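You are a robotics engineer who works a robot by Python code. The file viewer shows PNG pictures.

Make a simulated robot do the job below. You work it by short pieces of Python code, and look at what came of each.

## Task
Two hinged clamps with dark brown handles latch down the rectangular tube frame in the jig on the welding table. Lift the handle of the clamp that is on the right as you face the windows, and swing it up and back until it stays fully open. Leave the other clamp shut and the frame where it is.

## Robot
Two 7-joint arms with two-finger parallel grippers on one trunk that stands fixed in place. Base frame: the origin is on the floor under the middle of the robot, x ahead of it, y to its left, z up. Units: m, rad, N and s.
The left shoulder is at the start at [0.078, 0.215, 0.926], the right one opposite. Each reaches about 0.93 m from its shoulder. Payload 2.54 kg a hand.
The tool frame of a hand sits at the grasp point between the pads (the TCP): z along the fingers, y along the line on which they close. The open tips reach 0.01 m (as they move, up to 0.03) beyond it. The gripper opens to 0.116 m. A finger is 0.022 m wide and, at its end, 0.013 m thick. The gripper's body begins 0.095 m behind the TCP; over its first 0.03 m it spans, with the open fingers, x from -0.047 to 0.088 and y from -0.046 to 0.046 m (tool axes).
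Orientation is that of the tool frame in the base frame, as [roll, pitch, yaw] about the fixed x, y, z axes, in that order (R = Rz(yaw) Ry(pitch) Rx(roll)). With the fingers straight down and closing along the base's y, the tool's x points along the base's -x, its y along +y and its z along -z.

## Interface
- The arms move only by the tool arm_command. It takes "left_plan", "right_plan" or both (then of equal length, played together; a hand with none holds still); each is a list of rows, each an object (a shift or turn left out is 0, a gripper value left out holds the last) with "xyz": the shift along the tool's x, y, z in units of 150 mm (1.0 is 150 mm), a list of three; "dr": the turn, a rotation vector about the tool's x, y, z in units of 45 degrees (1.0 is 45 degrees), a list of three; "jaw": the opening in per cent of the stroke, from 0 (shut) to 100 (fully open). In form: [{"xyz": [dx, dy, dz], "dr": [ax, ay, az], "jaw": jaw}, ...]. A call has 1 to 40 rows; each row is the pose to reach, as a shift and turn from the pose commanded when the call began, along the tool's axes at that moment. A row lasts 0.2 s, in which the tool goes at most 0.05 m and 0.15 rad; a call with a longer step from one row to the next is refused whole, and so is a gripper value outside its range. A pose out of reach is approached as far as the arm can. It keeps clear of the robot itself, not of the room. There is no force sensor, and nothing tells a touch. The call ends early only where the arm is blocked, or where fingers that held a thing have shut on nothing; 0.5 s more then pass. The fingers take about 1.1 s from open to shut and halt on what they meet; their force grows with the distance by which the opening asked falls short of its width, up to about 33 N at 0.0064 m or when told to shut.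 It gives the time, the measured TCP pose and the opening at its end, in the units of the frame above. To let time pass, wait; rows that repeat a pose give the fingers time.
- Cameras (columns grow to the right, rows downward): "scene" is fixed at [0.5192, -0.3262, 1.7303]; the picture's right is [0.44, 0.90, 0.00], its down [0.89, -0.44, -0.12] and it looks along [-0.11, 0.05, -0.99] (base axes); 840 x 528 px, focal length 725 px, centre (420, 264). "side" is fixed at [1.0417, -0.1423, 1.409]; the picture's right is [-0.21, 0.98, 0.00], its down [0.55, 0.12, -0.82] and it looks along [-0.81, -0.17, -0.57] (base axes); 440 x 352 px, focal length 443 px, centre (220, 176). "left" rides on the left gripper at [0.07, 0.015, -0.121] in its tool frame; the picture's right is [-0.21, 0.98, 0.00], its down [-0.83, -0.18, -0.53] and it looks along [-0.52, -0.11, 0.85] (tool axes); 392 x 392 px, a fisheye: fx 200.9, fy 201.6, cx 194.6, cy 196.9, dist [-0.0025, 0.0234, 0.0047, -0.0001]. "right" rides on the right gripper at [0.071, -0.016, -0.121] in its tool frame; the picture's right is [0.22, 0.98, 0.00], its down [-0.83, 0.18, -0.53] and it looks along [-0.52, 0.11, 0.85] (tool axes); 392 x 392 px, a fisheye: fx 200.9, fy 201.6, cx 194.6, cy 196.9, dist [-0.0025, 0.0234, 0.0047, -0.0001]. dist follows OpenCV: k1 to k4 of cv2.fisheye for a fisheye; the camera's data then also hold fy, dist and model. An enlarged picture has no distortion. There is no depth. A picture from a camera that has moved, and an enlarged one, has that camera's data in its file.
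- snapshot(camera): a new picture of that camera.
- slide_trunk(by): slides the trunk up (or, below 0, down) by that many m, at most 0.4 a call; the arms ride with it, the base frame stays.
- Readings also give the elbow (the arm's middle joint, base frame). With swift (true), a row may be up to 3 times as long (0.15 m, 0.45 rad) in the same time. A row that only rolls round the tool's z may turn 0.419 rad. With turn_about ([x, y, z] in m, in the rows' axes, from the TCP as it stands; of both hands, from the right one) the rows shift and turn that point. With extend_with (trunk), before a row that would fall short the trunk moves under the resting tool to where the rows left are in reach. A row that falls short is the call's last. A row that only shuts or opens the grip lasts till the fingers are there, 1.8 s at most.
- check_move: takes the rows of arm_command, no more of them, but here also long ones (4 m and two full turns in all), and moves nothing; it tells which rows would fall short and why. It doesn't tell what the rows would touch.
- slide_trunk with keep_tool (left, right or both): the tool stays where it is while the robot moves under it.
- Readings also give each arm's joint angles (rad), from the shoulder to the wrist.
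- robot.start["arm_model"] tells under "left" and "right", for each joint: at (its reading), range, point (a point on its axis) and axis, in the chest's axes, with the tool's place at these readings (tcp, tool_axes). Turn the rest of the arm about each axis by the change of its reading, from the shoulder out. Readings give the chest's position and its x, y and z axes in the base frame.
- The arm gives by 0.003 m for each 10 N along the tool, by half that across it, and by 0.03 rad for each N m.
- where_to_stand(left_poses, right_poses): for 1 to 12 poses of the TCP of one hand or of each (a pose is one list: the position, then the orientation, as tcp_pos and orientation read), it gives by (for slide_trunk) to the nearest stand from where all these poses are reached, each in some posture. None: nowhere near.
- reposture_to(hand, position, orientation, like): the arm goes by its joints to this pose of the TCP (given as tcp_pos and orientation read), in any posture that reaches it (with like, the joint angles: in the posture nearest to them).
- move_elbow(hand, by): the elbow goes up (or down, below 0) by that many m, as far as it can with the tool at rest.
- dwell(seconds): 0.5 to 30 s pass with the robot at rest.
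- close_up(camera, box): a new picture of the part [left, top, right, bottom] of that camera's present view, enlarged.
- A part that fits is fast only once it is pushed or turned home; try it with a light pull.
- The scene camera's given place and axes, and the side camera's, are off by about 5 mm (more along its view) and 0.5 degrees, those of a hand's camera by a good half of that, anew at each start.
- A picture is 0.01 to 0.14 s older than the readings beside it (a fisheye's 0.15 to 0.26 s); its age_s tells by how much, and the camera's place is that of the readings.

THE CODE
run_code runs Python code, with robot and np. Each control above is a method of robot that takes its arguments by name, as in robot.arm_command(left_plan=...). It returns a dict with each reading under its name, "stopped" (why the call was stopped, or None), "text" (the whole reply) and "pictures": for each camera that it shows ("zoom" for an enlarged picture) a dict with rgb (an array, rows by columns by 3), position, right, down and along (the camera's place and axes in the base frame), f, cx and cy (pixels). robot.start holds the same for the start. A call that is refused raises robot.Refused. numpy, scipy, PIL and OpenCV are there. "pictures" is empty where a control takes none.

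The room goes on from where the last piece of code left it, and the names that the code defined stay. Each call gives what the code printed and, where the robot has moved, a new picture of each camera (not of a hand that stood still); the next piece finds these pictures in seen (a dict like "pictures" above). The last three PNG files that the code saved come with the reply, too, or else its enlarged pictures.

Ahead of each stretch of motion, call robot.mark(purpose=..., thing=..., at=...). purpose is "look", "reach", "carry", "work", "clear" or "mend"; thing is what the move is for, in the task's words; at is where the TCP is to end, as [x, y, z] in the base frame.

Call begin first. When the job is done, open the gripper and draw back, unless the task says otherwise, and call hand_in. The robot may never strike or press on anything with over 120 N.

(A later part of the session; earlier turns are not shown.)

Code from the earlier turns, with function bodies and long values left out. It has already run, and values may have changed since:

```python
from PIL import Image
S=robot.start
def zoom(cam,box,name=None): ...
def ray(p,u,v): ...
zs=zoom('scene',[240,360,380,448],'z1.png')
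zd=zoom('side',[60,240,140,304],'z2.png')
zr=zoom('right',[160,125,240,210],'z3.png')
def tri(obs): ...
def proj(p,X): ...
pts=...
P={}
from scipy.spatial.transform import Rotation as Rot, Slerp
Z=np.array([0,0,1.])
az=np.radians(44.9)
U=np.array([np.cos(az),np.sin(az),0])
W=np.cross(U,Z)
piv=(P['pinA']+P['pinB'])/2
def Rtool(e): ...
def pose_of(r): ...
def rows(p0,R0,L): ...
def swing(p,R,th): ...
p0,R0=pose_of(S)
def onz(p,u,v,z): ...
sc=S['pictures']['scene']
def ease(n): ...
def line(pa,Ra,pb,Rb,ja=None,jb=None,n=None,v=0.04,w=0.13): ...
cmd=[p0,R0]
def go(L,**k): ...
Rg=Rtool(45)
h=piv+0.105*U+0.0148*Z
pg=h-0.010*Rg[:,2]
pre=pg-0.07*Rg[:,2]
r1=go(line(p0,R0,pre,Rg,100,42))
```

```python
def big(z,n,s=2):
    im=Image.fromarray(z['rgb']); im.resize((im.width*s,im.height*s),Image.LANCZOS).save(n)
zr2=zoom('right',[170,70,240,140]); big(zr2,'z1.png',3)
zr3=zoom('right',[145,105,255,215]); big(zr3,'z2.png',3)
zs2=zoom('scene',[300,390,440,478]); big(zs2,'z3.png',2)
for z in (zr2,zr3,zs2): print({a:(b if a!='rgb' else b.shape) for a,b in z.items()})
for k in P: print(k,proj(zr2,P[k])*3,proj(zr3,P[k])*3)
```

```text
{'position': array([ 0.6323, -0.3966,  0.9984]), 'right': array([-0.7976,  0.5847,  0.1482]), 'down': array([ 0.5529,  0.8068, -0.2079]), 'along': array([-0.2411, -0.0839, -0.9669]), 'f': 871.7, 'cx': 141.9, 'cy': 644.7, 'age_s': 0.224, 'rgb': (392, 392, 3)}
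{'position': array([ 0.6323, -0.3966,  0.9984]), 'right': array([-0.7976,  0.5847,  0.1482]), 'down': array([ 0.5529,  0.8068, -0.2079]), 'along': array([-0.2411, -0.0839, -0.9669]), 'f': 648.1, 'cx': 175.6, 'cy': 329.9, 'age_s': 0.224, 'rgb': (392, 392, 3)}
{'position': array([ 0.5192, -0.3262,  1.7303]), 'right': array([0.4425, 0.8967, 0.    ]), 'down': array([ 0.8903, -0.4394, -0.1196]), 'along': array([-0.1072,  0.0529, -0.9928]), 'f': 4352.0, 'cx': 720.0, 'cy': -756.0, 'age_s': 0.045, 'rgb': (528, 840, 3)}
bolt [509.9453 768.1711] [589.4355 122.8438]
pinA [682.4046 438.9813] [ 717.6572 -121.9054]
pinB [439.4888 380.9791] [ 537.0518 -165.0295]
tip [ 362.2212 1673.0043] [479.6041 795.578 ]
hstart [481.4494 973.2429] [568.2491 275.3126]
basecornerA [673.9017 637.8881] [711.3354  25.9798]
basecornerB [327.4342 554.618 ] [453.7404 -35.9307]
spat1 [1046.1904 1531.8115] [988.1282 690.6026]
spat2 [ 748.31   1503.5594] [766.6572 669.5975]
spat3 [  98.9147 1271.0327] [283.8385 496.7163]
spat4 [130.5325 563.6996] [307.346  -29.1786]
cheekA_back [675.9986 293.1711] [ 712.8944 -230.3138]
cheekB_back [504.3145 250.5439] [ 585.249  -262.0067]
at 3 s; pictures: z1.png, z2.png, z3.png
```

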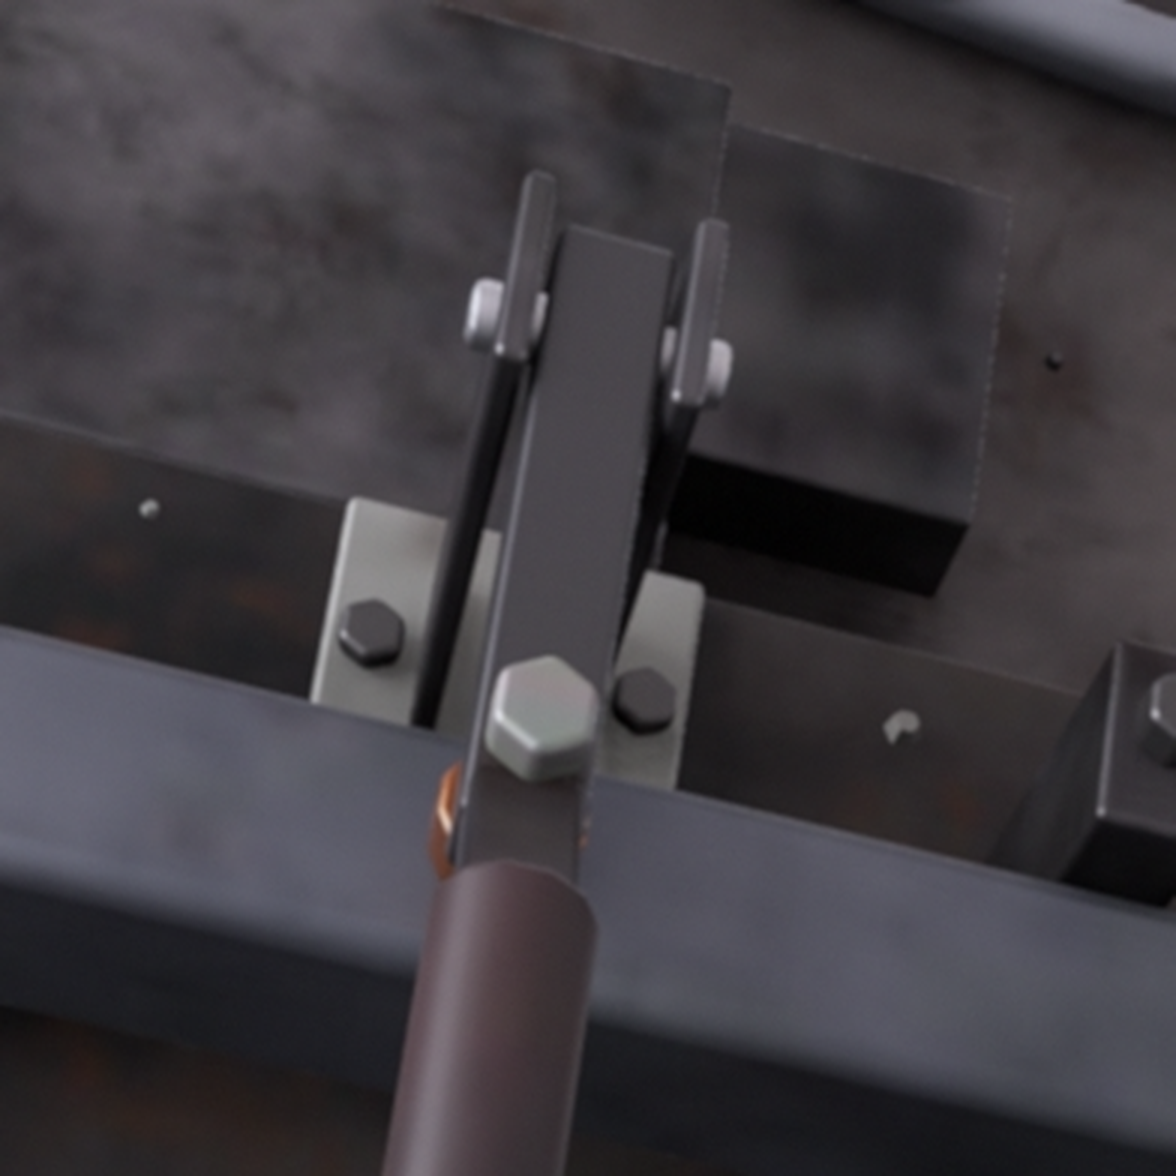

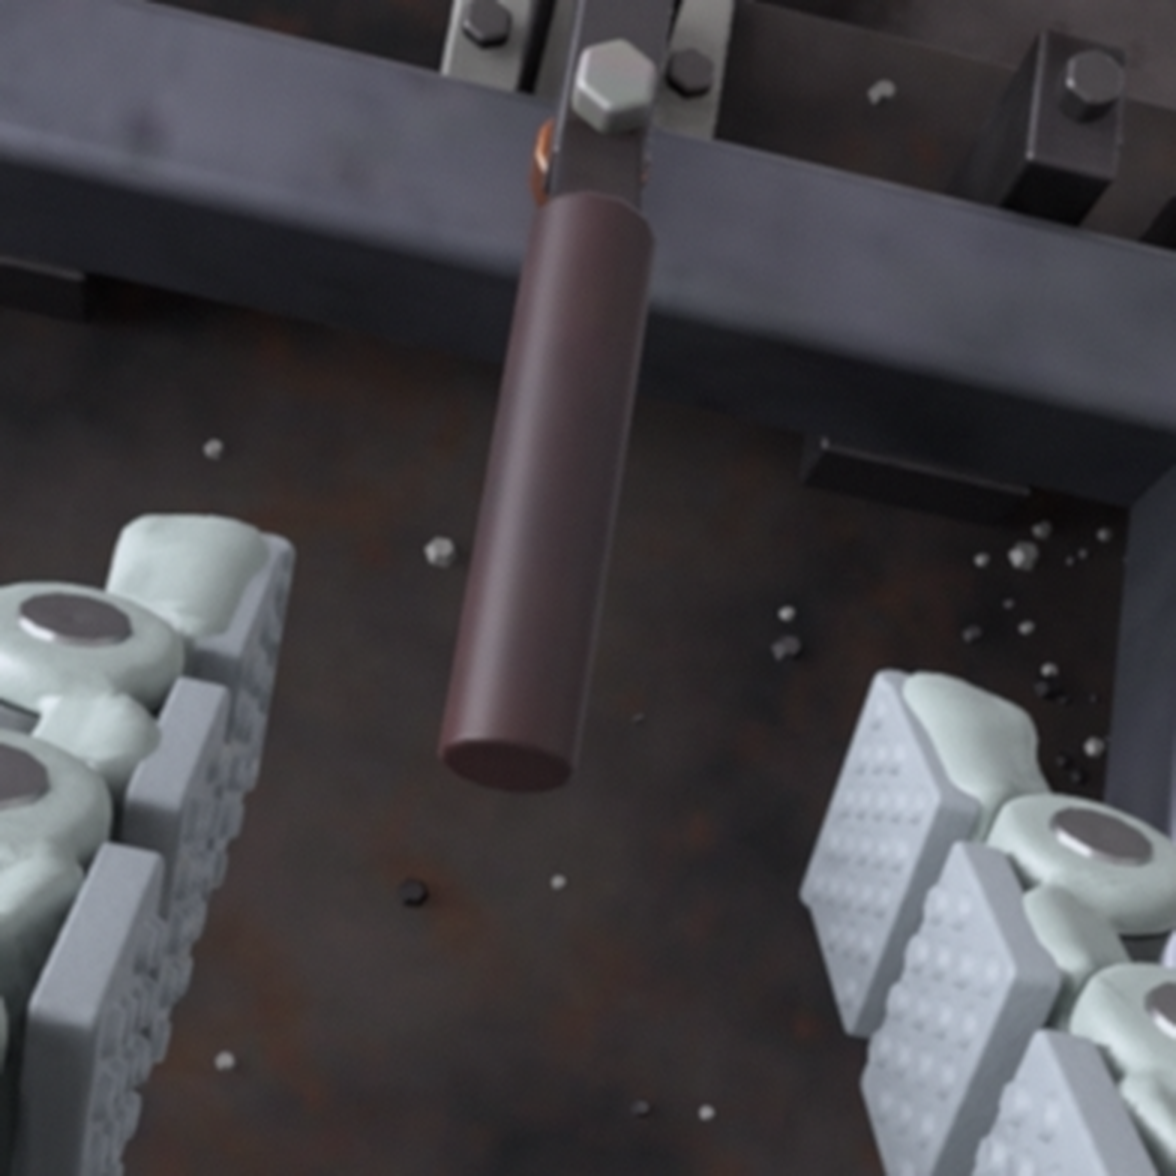

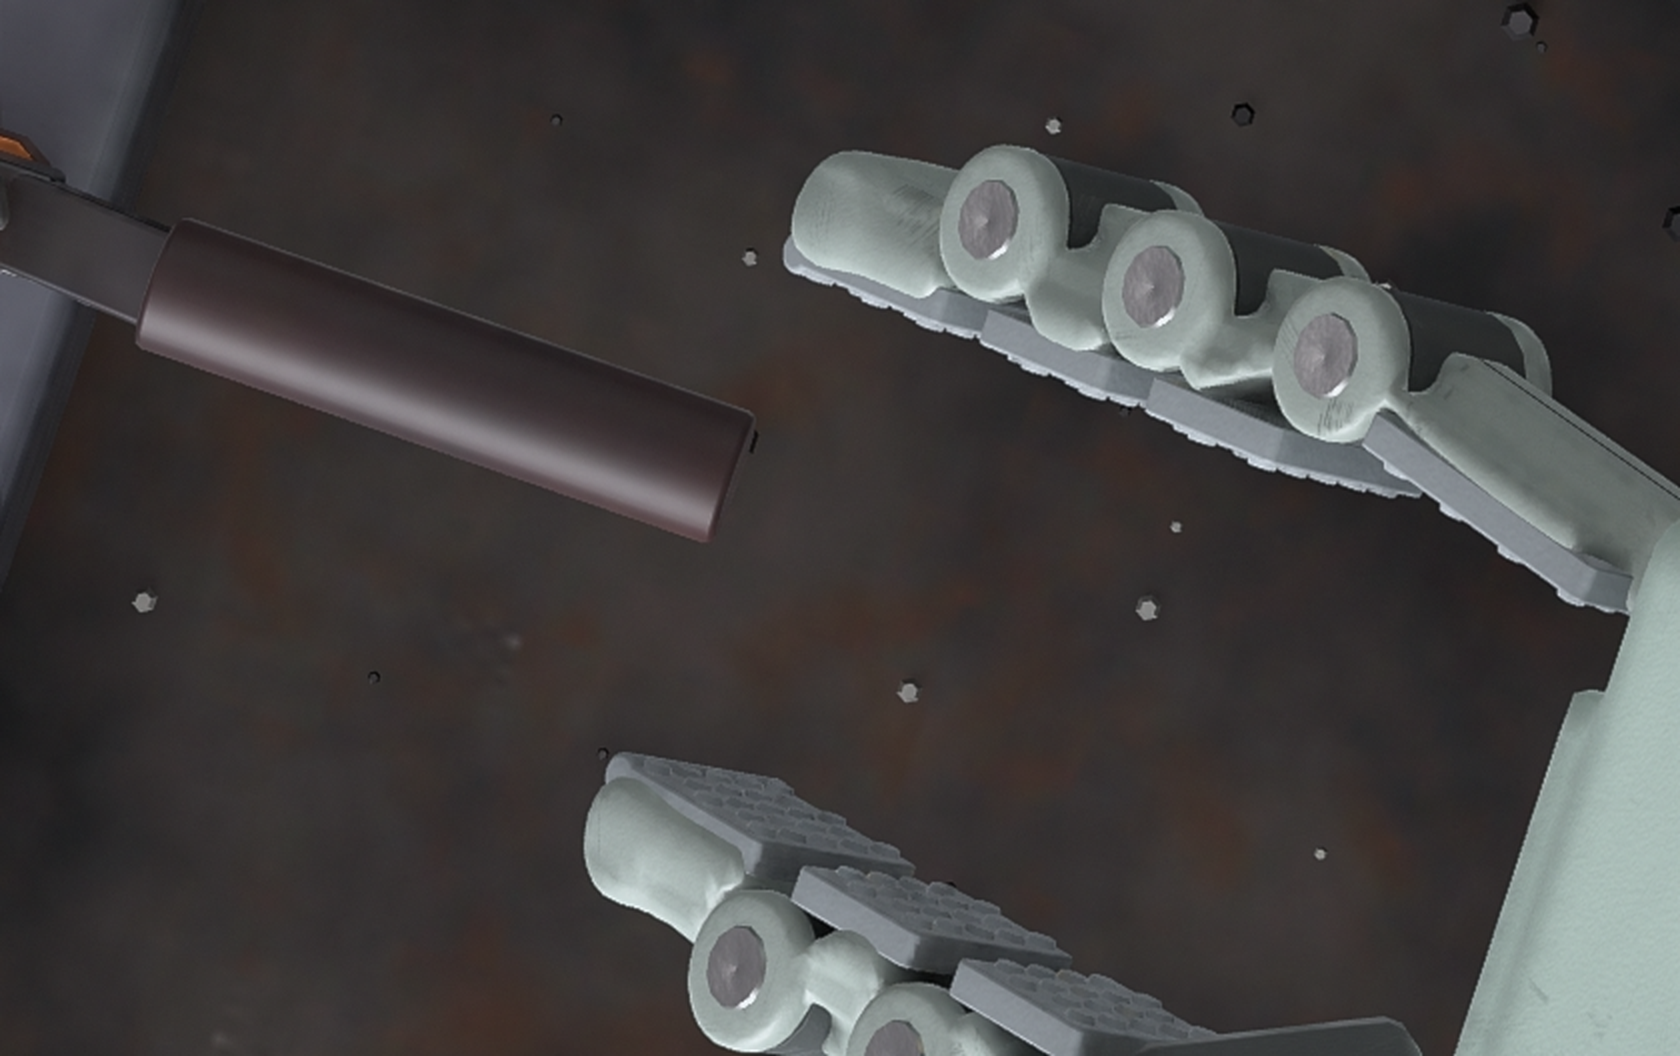

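```python
from scipy.optimize import least_squares
p1,R1=pose_of(r1)
views={'zs':(zs,2,'scene',0),'zd':(zd,2,'side',0),'zr':(zr,2,'hand',0),'zr2':(zr2,3,'hand',1),'zr3':(zr3,3,'hand',1),'zs2':(zs2,2,'scene',1),
       'side0':(S['pictures']['side'],3,'side',0),'right0':(S['pictures']['right'],3,'hand',0)}
poses=[(p0,R0),(p1,R1)]
O={k:dict(zip(('zs','zd','zr'),v)) for k,v in pts.items()}
del O['spat1']; del O['spat3']['zd']; del O['hstart']
O['bolt']['zr2']=(544,703);O['pinA']['zr2']=(728,375);O['pinB']['zr2']=(469,313);O['tip']['zr3']=(506,765)
O['basecornerA']['zr2']=(705,583);O['basecornerB']['zr2']=(350,497);O['cheekA_back']['zr2']=(714,222);O['cheekB_back']['zr2']=(541,174)
O['spat2']['zr3']=(787,648);O['spat3']['zr3']=(213,448);O['spat4']['zr2']=(149,508)
O['s2b']={'zs':(1161,261),'zd':(727,550),'zr':(560,350),'zr3':(787,612)}
O['s5']={'zd':(461,677),'zr3':(439,551)}
O['s6']={'zs':(1469,617),'zr':(554,528),'zr3':(558,881)}
O['s7']={'zd':(565,241),'zr':(400,50),'zr2':(903,725)}
O['lb']={'zd':(670,123),'zr':(532,176),'zr3':(1094,77)}
O['bbA']={'zs':(414,265),'zr':(314,157),'zr2':(645,696)}
O['bbB']={'zd':(263,376),'zr2':(371,628)}
# finger pin caps: (view,uv,sx,sy,pose index,sigma px of the saved picture)
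F=[('zr3',(76,618),1,-1,1,3),('zr3',(1102,836),1,1,1,3),('zs2',(988,218),1,1,1,3),('zs2',(736,966),1,-1,1,3),
   ('side0',(124,341),-1,-1,0,2),('side0',(357,367),-1,1,0,2),('right0',(272,486),1,-1,0,3),('right0',(905,620),1,1,0,6)]
def solveBA():
    names=list(O); nP=len(poses)
    def unpack(x):
        c={'scene':x[0:6],'side':x[6:12],'hand':x[12:18]}; f=x[18:23]; pn=x[23:23+6*nP].reshape(nP,6); X=x[23+6*nP:].reshape(-1,3)
        return c,f,pn,X
    def tp(i,pn): return poses[i][0]+pn[i,:3],Rot.from_rotvec(pn[i,3:]).as_matrix()@poses[i][1]
    def err(vn,uv,X,c,pn,sig):
        p,s,kind,i=views[vn]; d=ray(p,(uv[0]+.5)/s,(uv[1]+.5)/s); o=np.array(p['position']); e=c[kind]; Q=Rot.from_rotvec(e[3:]).as_matrix()
        if kind=='hand':
            pp,RR=poses[i]; pt,Rt=tp(i,pn); o=pt+Rt@(RR.T@(o-pp)+e[:3]); d=Rt@Q@RR.T@d
        else: o=o+e[:3]; d=Q@d
        v=X-o; v/=np.linalg.norm(v)
        return np.cross(v,d)*p['f']*s/sig
    def res(x):
        c,f,pn,X=unpack(x); r=[]
        for k,Xk in zip(names,X):
            for vn,uv in O[k].items(): r+=list(err(vn,uv,Xk,c,pn,2.5))
        for vn,uv,sx,sy,i,sig in F:
            pt,Rt=tp(i,pn); j=min(i,1); r+=list(err(vn,uv,pt+Rt@np.array([sx*f[0],sy*f[1+2*j],f[2+2*j]]),c,pn,sig))
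        for k,(a,b) in {'scene':(.005,.007),'side':(.005,.007),'hand':(.0025,.004)}.items(): r+=list(c[k][:3]/a)+list(c[k][3:]/b)
        r+=list((pn[:,:3]/.0005).ravel())+list((pn[:,3:]/.0015).ravel())
        return np.array(r)
    X0=[tri([(views[vn][0],uv[0]/views[vn][1],uv[1]/views[vn][1]) for vn,uv in O[k].items()])[0] for k in names]
    x0=np.r_[np.zeros(18),.012,.068,-.01,.035,.005,np.zeros(6*nP),np.ravel(X0)]
    so=least_squares(res,x0,loss='soft_l1',x_scale=0.002); c,f,pn,X=unpack(so.x)
    sd=np.sqrt(np.diag(np.linalg.inv(so.jac.T@so.jac)))
    print('cost',so.cost,len(so.fun),np.abs(so.fun).max());print(c,f,pn, sd[-3:])
    return dict(zip(names,X)),c,f
Q,cam,ff=solveBA()
pv=(Q['pinA']+Q['pinB'])/2; print('piv',pv,'shift',(pv-piv)@U,(pv-piv)@W,(pv-piv)[2])
for k in Q: print(k,np.array([(Q[k]-pv)@U,(Q[k]-pv)@W,(Q[k]-pv)@Z]))
```

```text
cost 18.427743611259018 243 2.0599403070692976
{'scene': array([ 0.0011, -0.0035, -0.0059,  0.0052, -0.0057, -0.0016]), 'side': array([0.0005, 0.0013, 0.003 , 0.    , 0.004 , 0.0056]), 'hand': array([-0.0038, -0.0041, -0.0006,  0.0004, -0.0002, -0.0082])} [ 0.0123  0.0723 -0.0159  0.0367  0.0022] [[-0.      0.      0.0001 -0.     -0.0001  0.0002]
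 [-0.     -0.     -0.0001 -0.0002  0.     -0.0003]] [0.0021 0.0019 0.0032]
piv [ 0.4874 -0.5249  0.7985] shift 0.002863453165054235 0.0023935649813610215 0.005945235416630612
bolt [ 0.0452 -0.0002  0.0085]
pinA [-0.     -0.0118  0.0004]
pinB [ 0.      0.0118 -0.0004]
tip [ 0.1303 -0.0006  0.0143]
basecornerA [-0.0179 -0.0198 -0.0456]
basecornerB [-0.0176  0.0201 -0.0458]
spat2 [ 0.0821 -0.0422 -0.0491]
spat3 [ 0.0714  0.0404 -0.0491]
spat4 [-0.0128  0.0411 -0.049 ]
cheekA_back [-0.0095 -0.008   0.0065]
cheekB_back [-0.0093  0.0081  0.0066]
s2b [ 0.0769 -0.0414 -0.049 ]
s5 [ 0.0798  0.0079 -0.0478]
s6 [ 0.1219 -0.0157 -0.0493]
s7 [-0.0092 -0.0448 -0.0487]
lb [ 0.0193 -0.0603 -0.0032]
bbA [-0.0001 -0.015  -0.0431]
bbB [ 0.0024  0.0153 -0.04  ]
at 3 s; pictures: none, as the robot has not moved
```

```python
piv=pv.copy()
az=np.radians(45.1); U=np.array([np.cos(az),np.sin(az),0]); W=np.cross(U,Z)
Rg=Rtool(45); h=piv+0.105*U+0.0133*Z; pg=h-0.010*Rg[:,2]
robot.mark(purpose='reach',thing='handle of the right clamp',at=pg.tolist())
L=line(cmd[0],cmd[1],pg,Rg,42,42,n=4)+[(pg,Rg,0)]
r2=go(L)
zg=zoom('right',[150,100,260,210]); big(zg,'z1.png',3)
zsg=zoom('scene',[240,360,380,448]); big(zsg,'z2.png',2)
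```

```text
stopped None t 4.8 p [ 0.566  -0.4454  0.8184] err(tool) [-0.0001  0.0005  0.0005] rot err [ 0.0024 -0.0014  0.0032] gap 0.0132 q [1.703, -0.33, 1.644, 1.045, 0.663, 1.646, 1.597] chest [0.0472, -0.0, 0.9266]
at 5 s; pictures: scene, right, side, z1.png, z2.png
```

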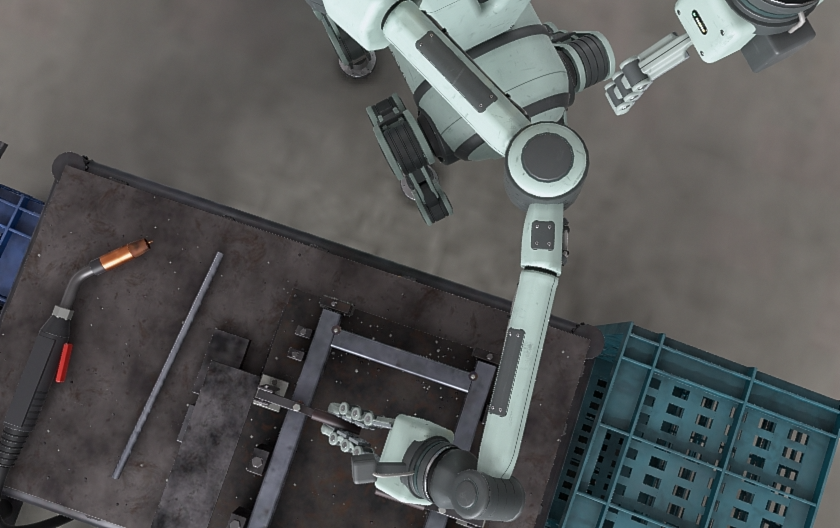

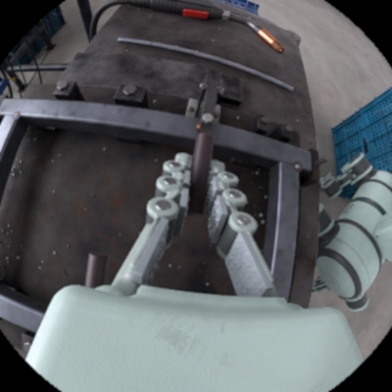

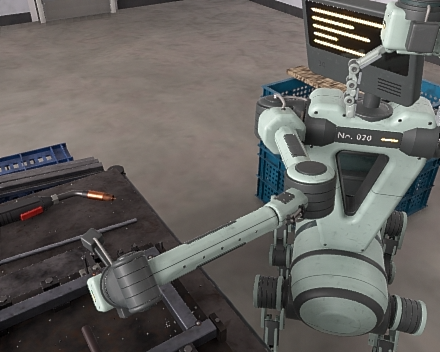

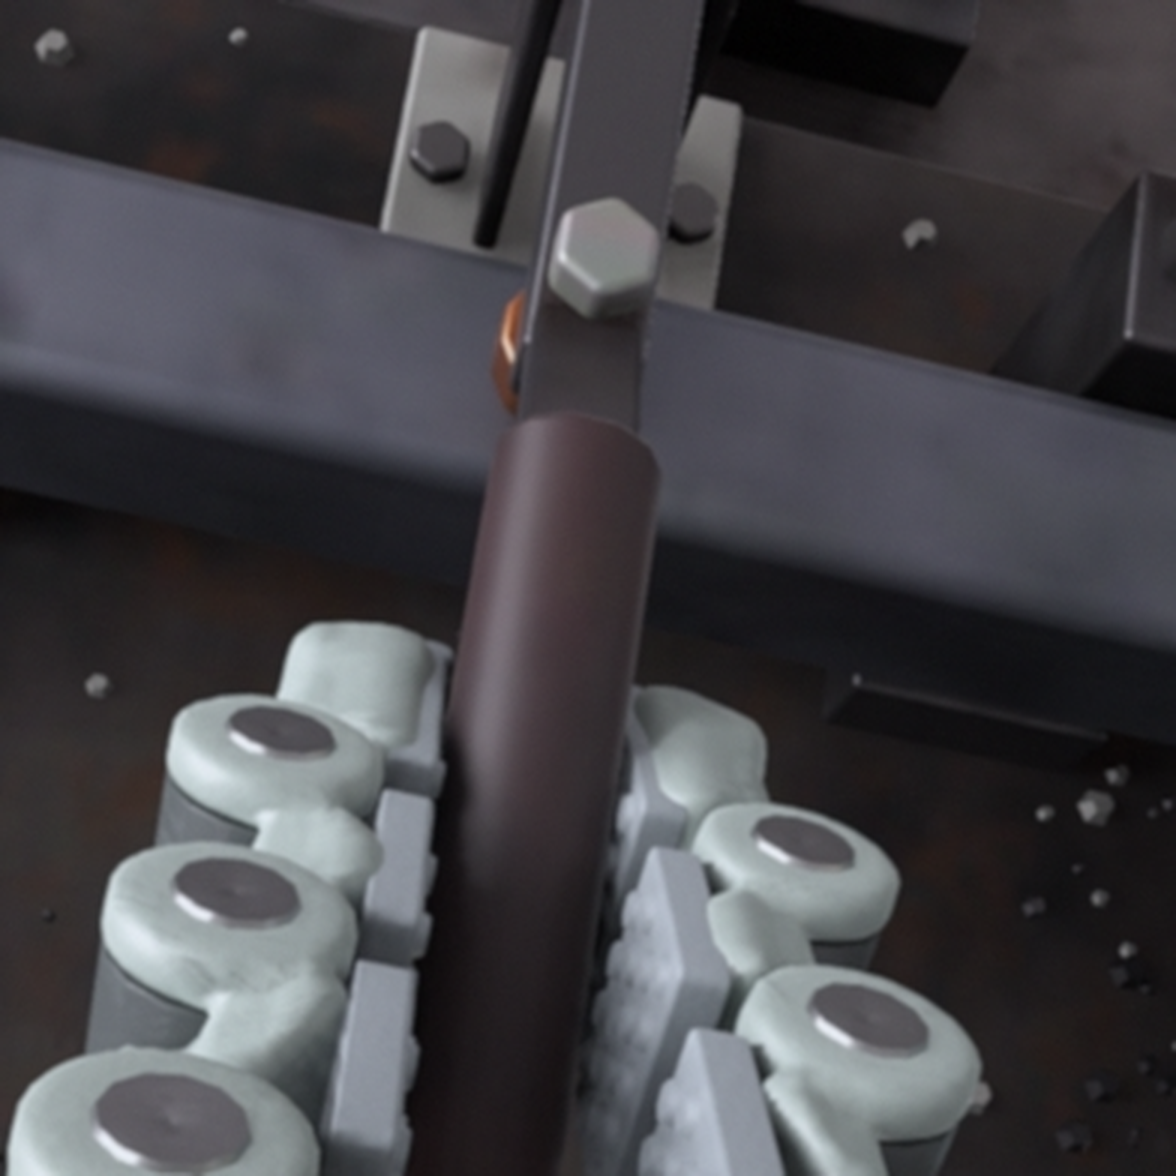

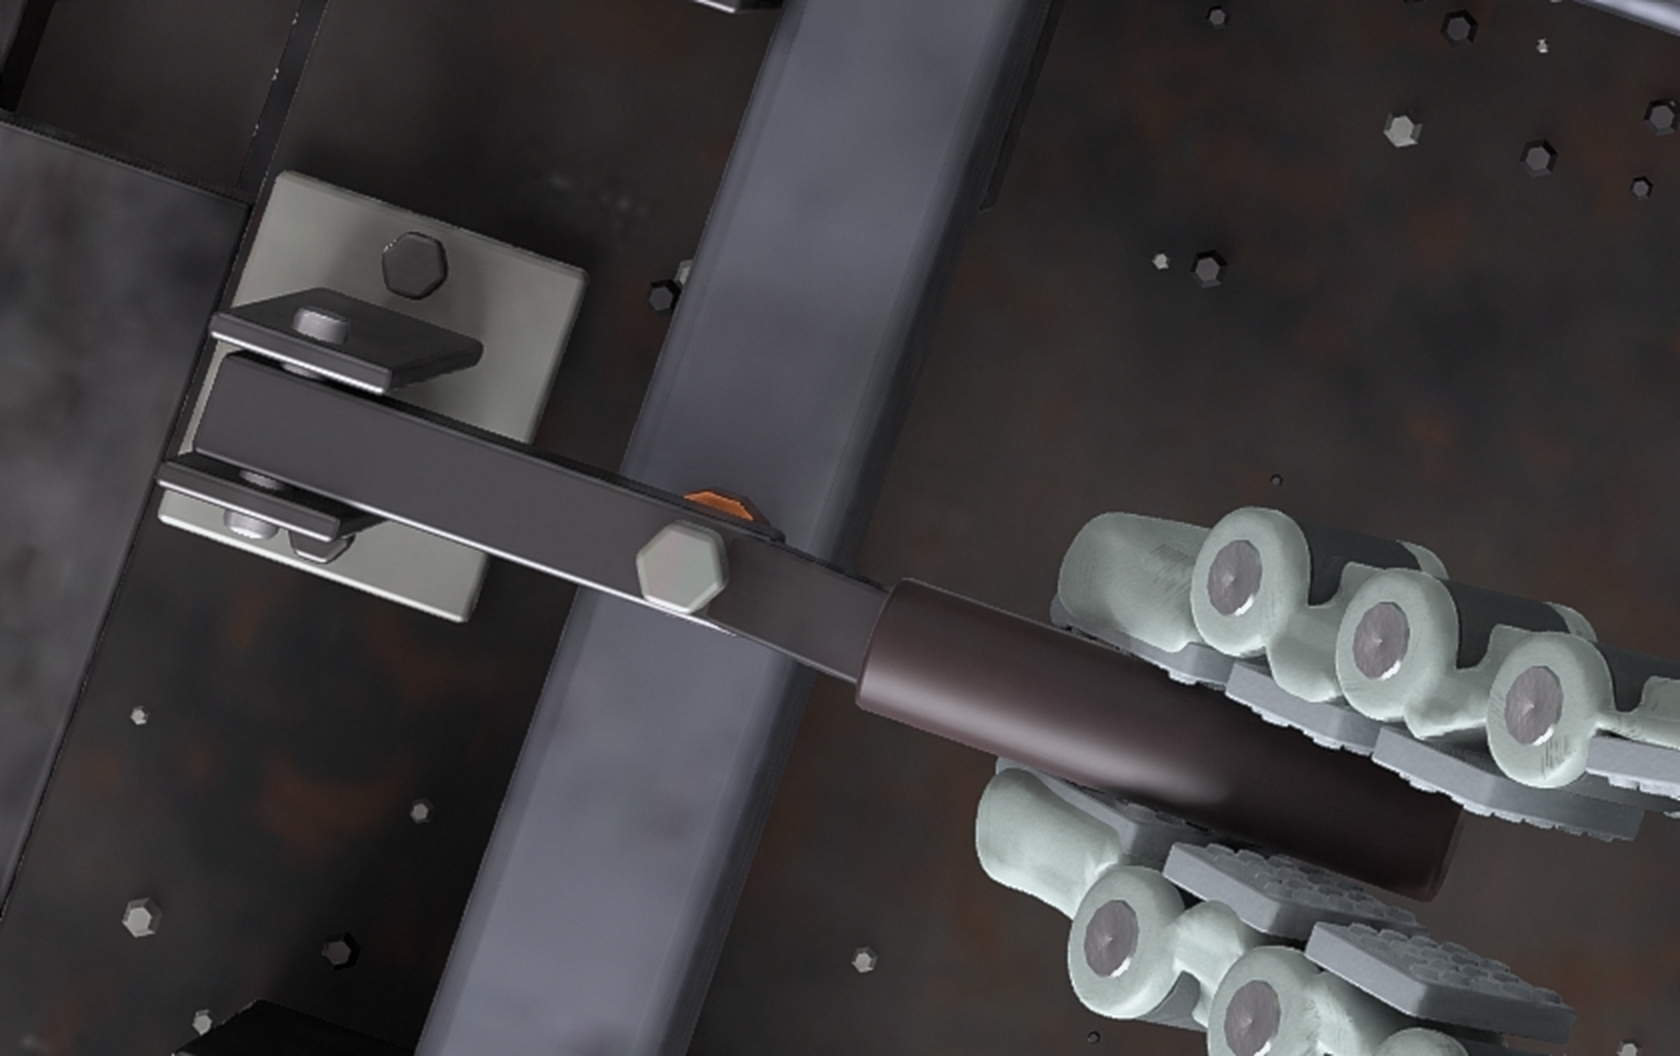

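```python
zg0=zoom('right',[150,60,270,180])
ths=[1.5,4,7.5,12,17,23,29,35,41,47,53,59,65,71,77,82,86,88]
L=[(*swing(pg,Rg,t),0) for t in ths]
c=robot.check_move(right_plan=rows(cmd[0],cmd[1],L+[(*swing(pg,Rg,t),0) for t in range(94,131,6)]))['text']; print(c)
if c.startswith('every row'):
    robot.mark(purpose='work',thing='handle of the right clamp',at=L[-1][0].tolist())
    r3=go(L)
    zg1=zoom('right',[150,60,270,180])
    Image.fromarray(np.hstack([zg0['rgb'],zg1['rgb']])).resize((1568,784),Image.LANCZOS).save('z1.png')
    zd1=zoom('side',[20,180,160,292]); big(zd1,'z2.png',3)
```

```text
every row is in reach
stopped stopped in row 9 (right hand): the held thing left the tool; the commanded pose is now the measured one t 6.8 p [ 0.5436 -0.4675  0.8791] err(tool) [-0.1007  0.0008  0.0161] rot err [ 0.0013  0.9125 -0.0012] gap 0.0001 q [2.054, -0.225, 1.761, 1.311, 0.942, 1.58, 1.297] chest [0.047, 0.0004, 0.9271]
at 7 s; pictures: scene, right, side, z1.png, z2.png
```

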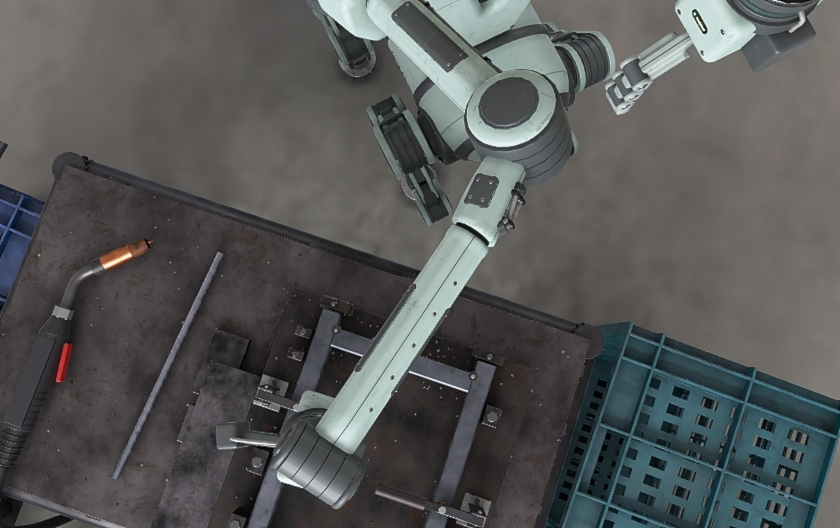

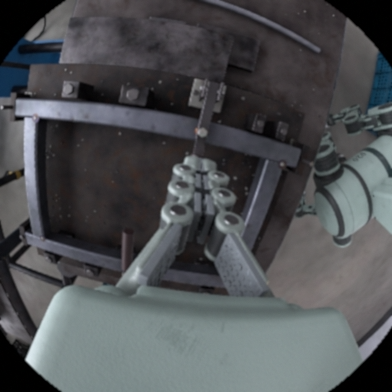

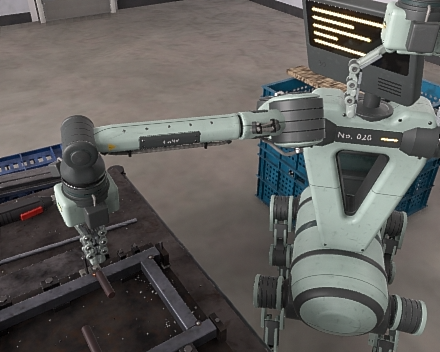

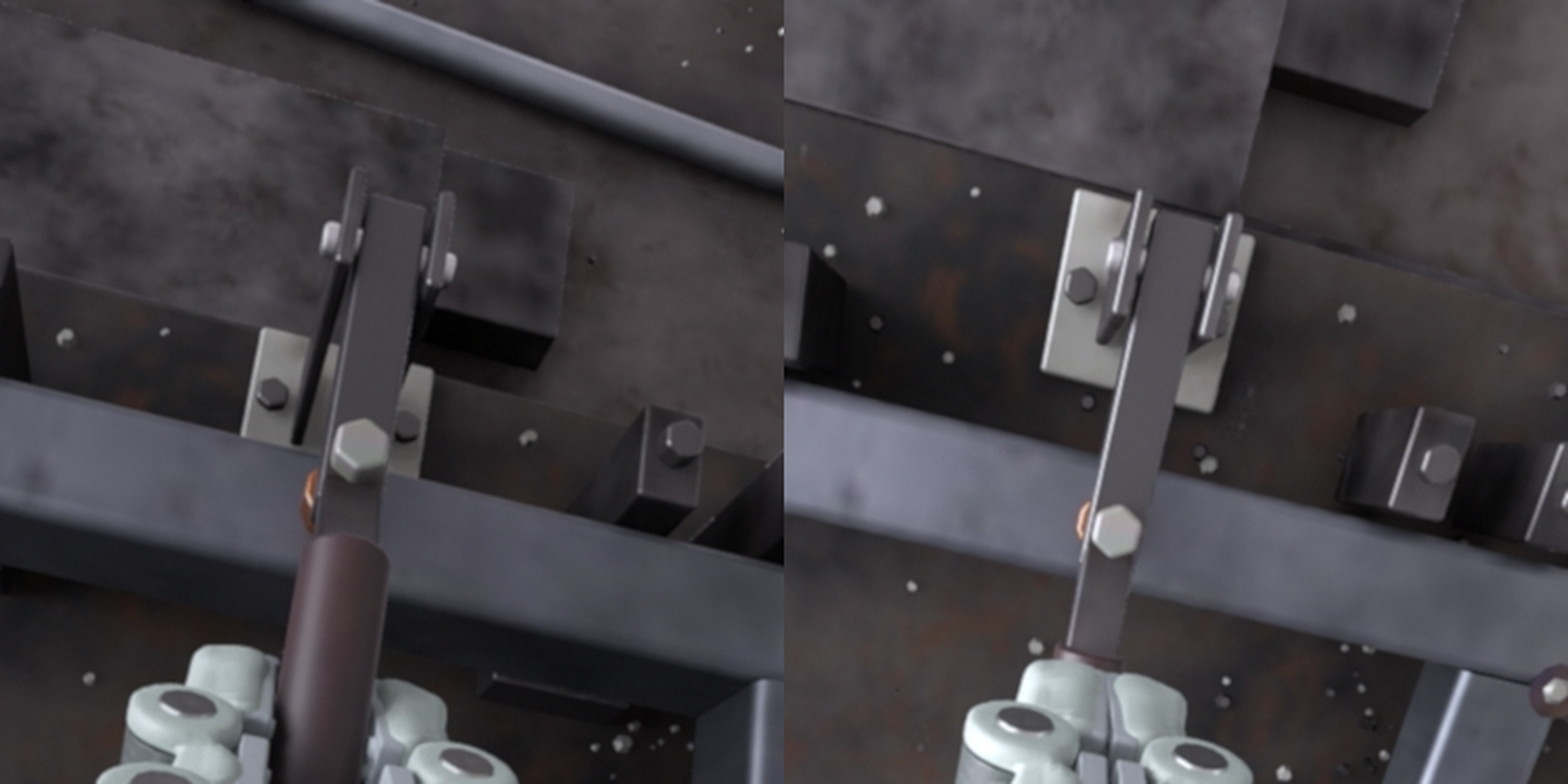

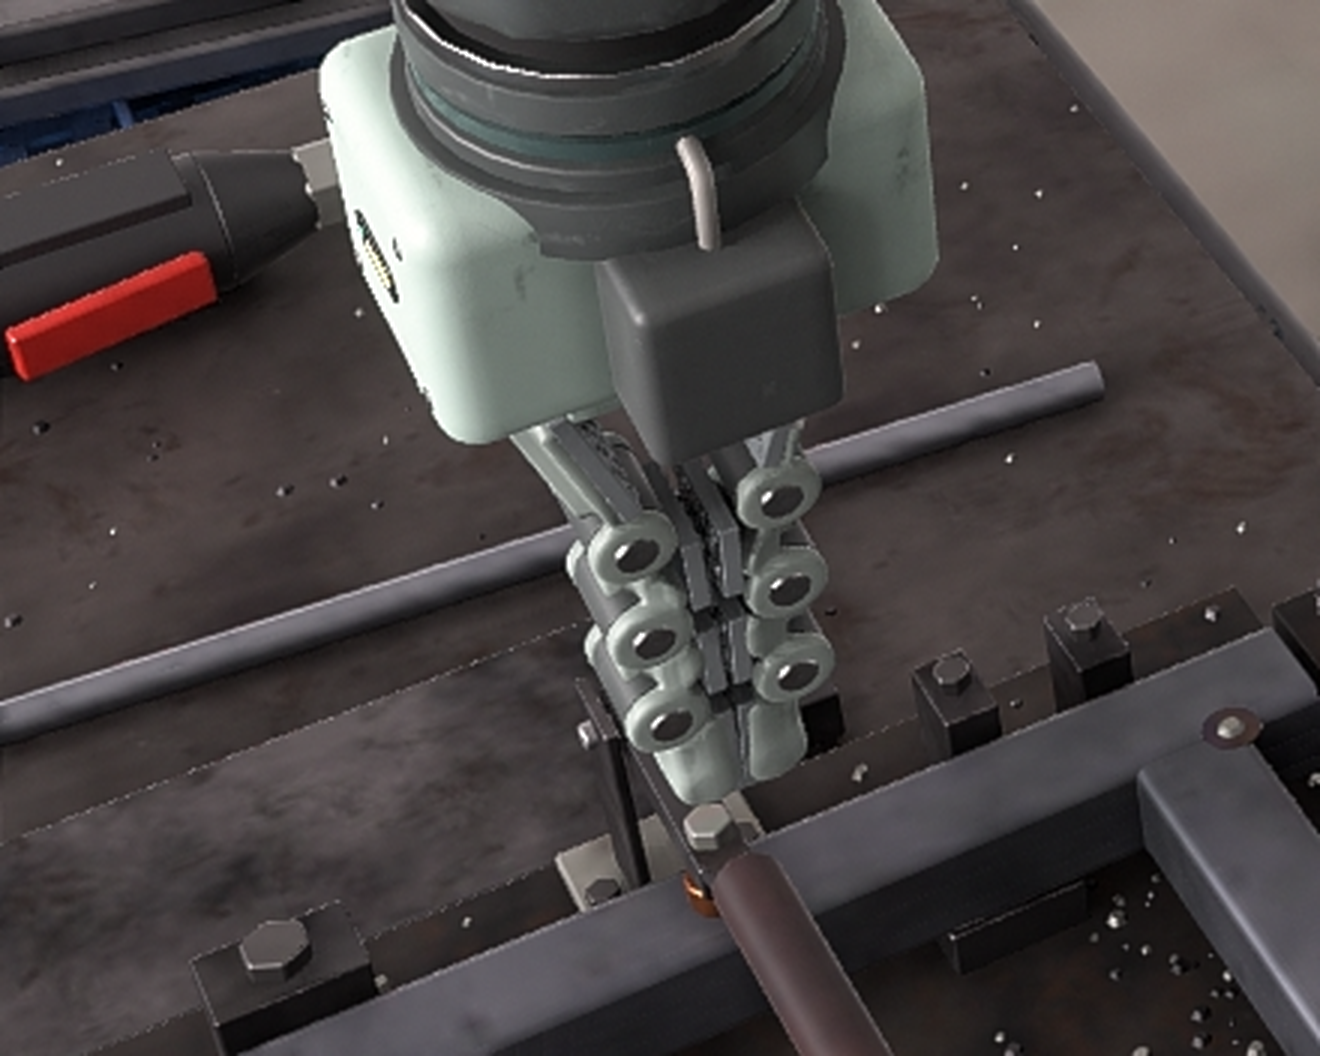

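```python
cmd[0],cmd[1]=pose_of(r3)
B=np.column_stack([U,W,Z])
print('now',B.T@(cmd[0]-piv), r3['right_elbow'])
inc=np.radians(2.3); Uh=np.cos(inc)*U+np.sin(inc)*Z; Zh=-np.sin(inc)*U+np.cos(inc)*Z
def Rside(phi,psi):
    f,s=np.radians([phi,psi]); y=-W*np.sin(f)-Zh*np.cos(f); z=np.cos(s)*(W*np.cos(f)-Zh*np.sin(f))-np.sin(s)*Uh
    return np.column_stack([np.cross(y,z),y,z])
def boxpts(lo,hi,n=6):
    return np.array(np.meshgrid(*[np.linspace(a,b,n) for a,b in zip(lo,hi)])).reshape(3,-1).T
def handpts(g):
    d={}
    for s in (1,-1):
        d['f%d'%s]=np.vstack([boxpts([-.011,s*g/2,.01],[.011,s*(g/2+.013),.028]),boxpts([-.014,s*g/2,-.095],[.014,s*(g/2+.023),.012],9)])
    d['body']=boxpts([-.047,-.048,-.15],[.088,.048,-.095],10); d['wrist']=boxpts([-.055,-.055,-.29],[.055,.055,-.15])
    return d
obst={'handle':([.0,-.0073,0],[.131,.0073,.0215]),'rail':([.032,-.125,-.05],[.058,.2,-.015]),'cross':([.058,-.11,-.05],[.245,-.082,-.015]),'rail2':([.24,-.125,-.05],[.268,.2,-.015]),
 'posts':([.005,-.1,-.05],[.032,-.05,0]),'stop1':([.025,-.145,-.05],[.068,-.118,0]),'stop2':([.23,-.145,-.05],[.275,-.118,0]),'post3':([.268,-.075,-.05],[.3,-.035,0]),'table':([-.4,-.2,-.2],[.4,.3,-.048]),
 'plates':([-.1,-.06,-.05],[-.018,.25,-.038]),'cheek':([-.01,-.012,-.05],[.01,.012,.008]),'other':([.165,.05,-.05],[.32,.072,.022])}
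def clear(L,skip=()):
    best={}
    for i,(p,R,j) in enumerate(L):
        for n,X in handpts(max(j*.00116,.0146)).items():
            Y=((X@R.T)+p-piv)@B
            for o,(lo,hi) in obst.items():
                if o in skip: continue
                d=np.linalg.norm(np.maximum(0,np.maximum(np.array(lo)-Y,Y-np.array(hi))),axis=1).min()
                if d<best.get(o,(9,))[0]: best[o]=(round(float(d),4),n,i)
    return best
for phi,psi in [(20,0),(20,15),(25,15),(22,30)]:
    Rg2=Rside(phi,psi); h2=piv+0.113*U+0.0136*Z; pg2=h2-0.004*Rg2[:,2]; pre2=pg2-0.045*Rg2[:,2]
    La=line(cmd[0],cmd[1],pre2,Rg2,20,34)+line(pre2,Rg2,pg2,Rg2,34,34,n=3)
    Ls=[(*swing(pg2,Rg2,t),0) for t in range(10,131,10)]
    print(phi,psi,robot.check_move(right_plan=rows(cmd[0],cmd[1],La+Ls))['text'])
    print('  ',clear(La)); print('  ',clear(Ls,('handle',)))
```

```text
now [ 0.0803 -0.0008  0.0806] [0.3848, -0.1572, 1.0846]
20 0 right hand would fall short: row 9, 10, 11, 12, 13, 14, 15, 16, 17, 18, 19, 20 (row 9: joint 2, 3 at its end (1 is at the shoulder); short by 0.009 m and 0.14 rad; another posture of the arm reaches the last pose; with extend_with the robot looks for a place from which the rows are in reach)
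   {'handle': (0.0044, 'f1', 13), 'rail': (0.0144, 'body', 14), 'cross': (0.0122, 'f1', 12), 'rail2': (0.0819, 'body', 14), 'posts': (0.0094, 'body', 14), 'stop1': (0.003, 'body', 14), 'stop2': (0.0669, 'wrist', 14), 'post3': (0.113, 'body', 14), 'table': (0.0182, 'f1', 14), 'plates': (0.0755, 'body', 14), 'cheek': (0.0707, 'f1', 2), 'other': (0.0463, 'f-1', 14)}
   {'rail': (0.0195, 'body', 0), 'cross': (0.0249, 'body', 0), 'rail2': (0.0952, 'body', 0), 'posts': (0.01, 'body', 0), 'stop1': (0.006, 'body', 0), 'stop2': (0.08, 'body', 0), 'post3': (0.1203, 'body', 0), 'table': (0.0, 'body', 12), 'plates': (0.0166, 'body', 12), 'cheek': (0.0867, 'f1', 3), 'other': (0.0517, 'f1', 0)}
20 15 right hand would fall short: row 3, 4, 5, 6, 7, 8, 9, 10, 11, 12, 13, 14, 15, 16, 17, 18, 19, 20, 21, 22, 23, 24, 25 (row 3: the arm would meet the other arm; short by 0.007 m and 0.105 rad; another posture of the arm reaches the last pose; with extend_with the robot looks for a place from which the rows are in reach)
   {'handle': (0.0039, 'f1', 14), 'rail': (0.0218, 'body', 14), 'cross': (0.0125, 'f1', 12), 'rail2': (0.0476, 'wrist', 14), 'posts': (0.0359, 'body', 14), 'stop1': (0.0059, 'body', 14), 'stop2': (0.0266, 'wrist', 14), 'post3': (0.0857, 'body', 14), 'table': (0.0181, 'f1', 14), 'plates': (0.1083, 'body', 14), 'cheek': (0.0719, 'f1', 0), 'other': (0.0514, 'f-1', 14)}
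   {'rail': (0.031, 'body', 0), 'cross': (0.0355, 'body', 0), 'rail2': (0.0748, 'body', 0), 'posts': (0.0376, 'body', 0), 'stop1': (0.0159, 'body', 0), 'stop2': (0.0555, 'wrist', 0), 'post3': (0.094, 'body', 0), 'table': (0.0226, 'body', 12), 'plates': (0.0382, 'body', 12), 'cheek': (0.0841, 'f1', 3), 'other': (0.0559, 'f1', 0)}
25 15 right hand would fall short: row 3, 4, 5, 6, 7, 8, 9, 10, 11, 12, 13, 14, 15, 16, 17, 18, 19, 20, 21, 22, 23 (row 3: the arm would meet the other arm; short by 0.007 m and 0.105 rad; another posture of the arm reaches the last pose; with extend_with the robot looks for a place from which the rows are in reach)
   {'handle': (0.0039, 'f1', 13), 'rail': (0.0329, 'body', 13), 'cross': (0.018, 'f1', 12), 'rail2': (0.056, 'wrist', 13), 'posts': (0.0392, 'body', 13), 'stop1': (0.0167, 'body', 13), 'stop2': (0.0344, 'wrist', 13), 'post3': (0.0867, 'body', 13), 'table': (0.0186, 'f1', 13), 'plates': (0.113, 'body', 13), 'cheek': (0.072, 'f1', 0), 'other': (0.0507, 'f-1', 13)}
   {'rail': (0.0418, 'body', 0), 'cross': (0.0455, 'body', 0), 'rail2': (0.0814, 'body', 0), 'posts': (0.0422, 'body', 0), 'stop1': (0.0268, 'body', 0), 'stop2': (0.0671, 'body', 0), 'post3': (0.0989, 'body', 0), 'table': (0.0144, 'body', 12), 'plates': (0.031, 'body', 12), 'cheek': (0.0841, 'f1', 3), 'other': (0.0563, 'f1', 0)}
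22 30 right hand would fall short: row 3, 4, 5, 6, 7, 8, 9, 10, 11, 12, 13, 14, 15, 16, 17, 18, 19, 20, 21, 22, 23, 24 (row 3: the arm would meet the other arm; short by 0.007 m and 0.105 rad; another posture of the arm reaches the last pose; with extend_with the robot looks for a place from which the rows are in reach)
   {'handle': (0.0039, 'f1', 12), 'rail': (0.0346, 'f1', 14), 'cross': (0.0127, 'body', 14), 'rail2': (0.0224, 'wrist', 14), 'posts': (0.0624, 'f1', 3), 'stop1': (0.0246, 'body', 14), 'stop2': (0.0073, 'wrist', 14), 'post3': (0.0536, 'wrist', 14), 'table': (0.0171, 'f1', 14), 'plates': (0.1119, 'f1', 14), 'cheek': (0.0723, 'f1', 0), 'other': (0.0534, 'f-1', 14)}
   {'rail': (0.0401, 'f1', 0), 'cross': (0.0464, 'body', 0), 'rail2': (0.0603, 'body', 0), 'posts': (0.0703, 'body', 0), 'stop1': (0.0343, 'body', 0), 'stop2': (0.0485, 'wrist', 0), 'post3': (0.0722, 'body', 0), 'table': (0.0434, 'body', 12), 'plates': (0.0637, 'body', 12), 'cheek': (0.0792, 'f1', 3), 'other': (0.0605, 'f1', 0)}
at 7 s; pictures: scene, side
```

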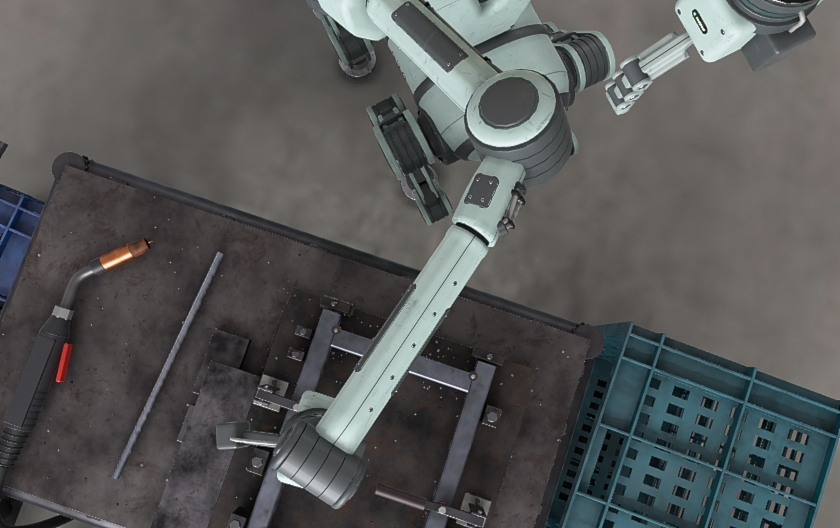

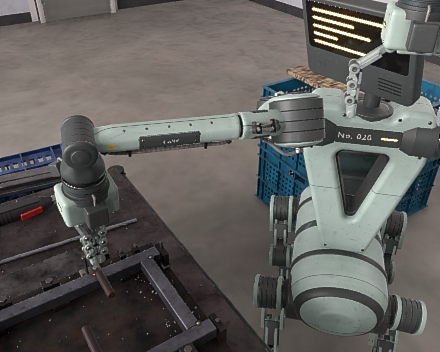

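```python
M=S['arm_model']['right']; q0=np.array(M['at']); rng=np.array(M['range']); PT=np.array(M['point']); AX=np.array(M['axis']); AX/=np.linalg.norm(AX,axis=1)[:,None]
chest=np.array(r3['chest position'])
def fk(q,dz=0):
    R=np.eye(3); t=np.zeros(3); J=[]
    for i in range(7):
        J.append(R@PT[i]+t+chest+dz*Z)
        Qi=Rot.from_rotvec(AX[i]*(q[i]-q0[i])).as_matrix(); t=t+R@(PT[i]-Qi@PT[i]); R=R@Qi
    return R@np.array(M['tcp'])+t+chest+dz*Z,R@np.array(M['tool_axes']).T,np.array(J)
qn=np.array(r3['right_joint angles']); f=fk(qn); print(f[0],cmd[0],f[2][3],r3['right_elbow'],Rot.from_matrix(f[1].T@cmd[1]).magnitude())
def ik(p,R,qs,q2=None,dz=0):
    def r(q):
        a,b,J=fk(q,dz); e=list((a-p)*10)+list(Rot.from_matrix(b@R.T).as_rotvec()*2)+list((q-qs)*0.003)
        if q2 is not None: e.append((q[1]-q2)*.3)
        return e
    s=least_squares(r,np.clip(qs,rng[:,0]+1e-3,rng[:,1]-1e-3),bounds=(rng[:,0],rng[:,1])); return s.x,np.linalg.norm(s.fun[:6])
Rg2=Rside(25,15); h2=piv+0.113*U+0.0136*Z; pg2=h2-0.004*Rg2[:,2]; pre2=pg2-0.045*Rg2[:,2]
for q2 in (-.3,0,.2,.4,.6,.8):
    q,e=ik(pre2,Rg2,qn,q2); print('q2',q2,'pre',q.round(2),round(e,3),fk(q)[2][3])
    for t in (0,30,60,90,110,130):
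        q,e=ik(*swing(pg2,Rg2,t),q); print('    ',t,q.round(2),round(e,3),fk(q)[2][3])
```

```text
[ 0.5412 -0.4684  0.8794] [ 0.5436 -0.4675  0.8791] [ 0.3848 -0.1556  1.0843] [0.3848, -0.1572, 1.0846] 0.0018508635455067722
q2 -0.3 pre [ 2.52 -0.4   2.57  2.17  0.21 -0.23  2.18] 0.641 [ 0.2808 -0.0878  1.1826]
     0 [ 2.39 -0.4   2.57  2.07  0.77 -0.26  1.72] 0.345 [ 0.3125 -0.0878  1.1538]
     30 [ 2.62 -0.36  2.57  2.21  0.09 -0.32  2.65] 0.0 [ 0.2569 -0.1017  1.206 ]
     60 [ 2.97  0.1   2.55  2.31 -0.17 -0.51  2.79] 0.0 [ 0.1537 -0.2605  1.2661]
     90 [ 2.97  0.4   2.42  2.39 -0.33 -1.03  3.  ] 0.445 [ 0.1469 -0.3636  1.2366]
     110 [ 2.97  0.73  2.4   2.39 -0.44 -1.39  3.  ] 0.764 [ 0.1352 -0.4582  1.1724]
     130 [ 2.97  1.07  2.43  2.34 -0.57 -1.64  3.  ] 1.044 [ 0.1191 -0.5279  1.0786]
q2 0 pre [ 2.52 -0.4   2.57  2.17  0.21 -0.23  2.18] 0.641 [ 0.2808 -0.0878  1.1826]
     0 [ 2.39 -0.4   2.57  2.07  0.77 -0.26  1.72] 0.345 [ 0.3125 -0.0878  1.1538]
     30 [ 2.62 -0.36  2.57  2.21  0.09 -0.32  2.65] 0.0 [ 0.2569 -0.1017  1.206 ]
     60 [ 2.97  0.1   2.55  2.31 -0.17 -0.51  2.79] 0.0 [ 0.1537 -0.2605  1.2661]
     90 [ 2.97  0.4   2.42  2.39 -0.33 -1.03  3.  ] 0.445 [ 0.1469 -0.3636  1.2366]
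     110 [ 2.97  0.73  2.4   2.39 -0.44 -1.39  3.  ] 0.764 [ 0.1352 -0.4582  1.1724]
     130 [ 2.97  1.07  2.43  2.34 -0.57 -1.64  3.  ] 1.044 [ 0.1191 -0.5279  1.0786]
q2 0.2 pre [ 2.52 -0.4   2.57  2.17  0.21 -0.23  2.18] 0.641 [ 0.2808 -0.0878  1.1826]
     0 [ 2.39 -0.4   2.57  2.07  0.77 -0.26  1.72] 0.345 [ 0.3125 -0.0878  1.1538]
     30 [ 2.62 -0.36  2.57  2.21  0.09 -0.32  2.65] 0.0 [ 0.2569 -0.1017  1.206 ]
     60 [ 2.97  0.1   2.55  2.31 -0.17 -0.51  2.79] 0.0 [ 0.1537 -0.2605  1.2661]
     90 [ 2.97  0.4   2.42  2.39 -0.33 -1.03  3.  ] 0.445 [ 0.1469 -0.3636  1.2366]
     110 [ 2.97  0.73  2.4   2.39 -0.44 -1.39  3.  ] 0.764 [ 0.1352 -0.4582  1.1724]
     130 [ 2.97  1.07  2.43  2.34 -0.57 -1.64  3.  ] 1.044 [ 0.1191 -0.5279  1.0786]
q2 0.4 pre [ 2.52 -0.4   2.57  2.17  0.21 -0.23  2.18] 0.641 [ 0.2808 -0.0878  1.1826]
     0 [ 2.39 -0.4   2.57  2.07  0.77 -0.26  1.72] 0.345 [ 0.3125 -0.0878  1.1538]
     30 [ 2.62 -0.36  2.57  2.21  0.09 -0.32  2.65] 0.0 [ 0.2569 -0.1017  1.206 ]
     60 [ 2.97  0.1   2.55  2.31 -0.17 -0.51  2.79] 0.0 [ 0.1537 -0.2605  1.2661]
     90 [ 2.97  0.4   2.42  2.39 -0.33 -1.03  3.  ] 0.445 [ 0.1469 -0.3636  1.2366]
     110 [ 2.97  0.73  2.4   2.39 -0.44 -1.39  3.  ] 0.764 [ 0.1352 -0.4582  1.1724]
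     130 [ 2.97  1.07  2.43  2.34 -0.57 -1.64  3.  ] 1.044 [ 0.1191 -0.5279  1.0786]
q2 0.6 pre [ 2.52 -0.4   2.57  2.17  0.21 -0.23  2.18] 0.641 [ 0.2808 -0.0878  1.1826]
     0 [ 2.39 -0.4   2.57  2.07  0.77 -0.26  1.72] 0.345 [ 0.3125 -0.0878  1.1538]
     30 [ 2.62 -0.36  2.57  2.21  0.09 -0.32  2.65] 0.0 [ 0.2569 -0.1017  1.206 ]
     60 [ 2.97  0.1   2.55  2.31 -0.17 -0.51  2.79] 0.0 [ 0.1537 -0.2605  1.2661]
     90 [ 2.97  0.4   2.42  2.39 -0.33 -1.03  3.  ] 0.445 [ 0.1469 -0.3636  1.2366]
     110 [ 2.97  0.73  2.4   2.39 -0.44 -1.39  3.  ] 0.764 [ 0.1352 -0.4582  1.1724]
     130 [ 2.97  1.07  2.43  2.34 -0.57 -1.64  3.  ] 1.044 [ 0.1191 -0.5279  1.0786]
q2 0.8 pre [ 2.52 -0.4   2.57  2.17  0.21 -0.23  2.18] 0.641 [ 0.2808 -0.0878  1.1826]
     0 [ 2.39 -0.4   2.57  2.07  0.77 -0.26  1.72] 0.345 [ 0.3125 -0.0878  1.1538]
     30 [ 2.62 -0.36  2.57  2.21  0.09 -0.32  2.65] 0.0 [ 0.2569 -0.1017  1.206 ]
     60 [ 2.97  0.1   2.55  2.31 -0.17 -0.51  2.79] 0.0 [ 0.1537 -0.2605  1.2661]
     90 [ 2.97  0.4   2.42  2.39 -0.33 -1.03  3.  ] 0.445 [ 0.1469 -0.3636  1.2366]
     110 [ 2.97  0.73  2.4   2.39 -0.44 -1.39  3.  ] 0.764 [ 0.1352 -0.4582  1.1724]
     130 [ 2.97  1.07  2.43  2.34 -0.57 -1.64  3.  ] 1.044 [ 0.1191 -0.5279  1.0786]
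at 7 s; pictures: none, as the robot has not moved
```

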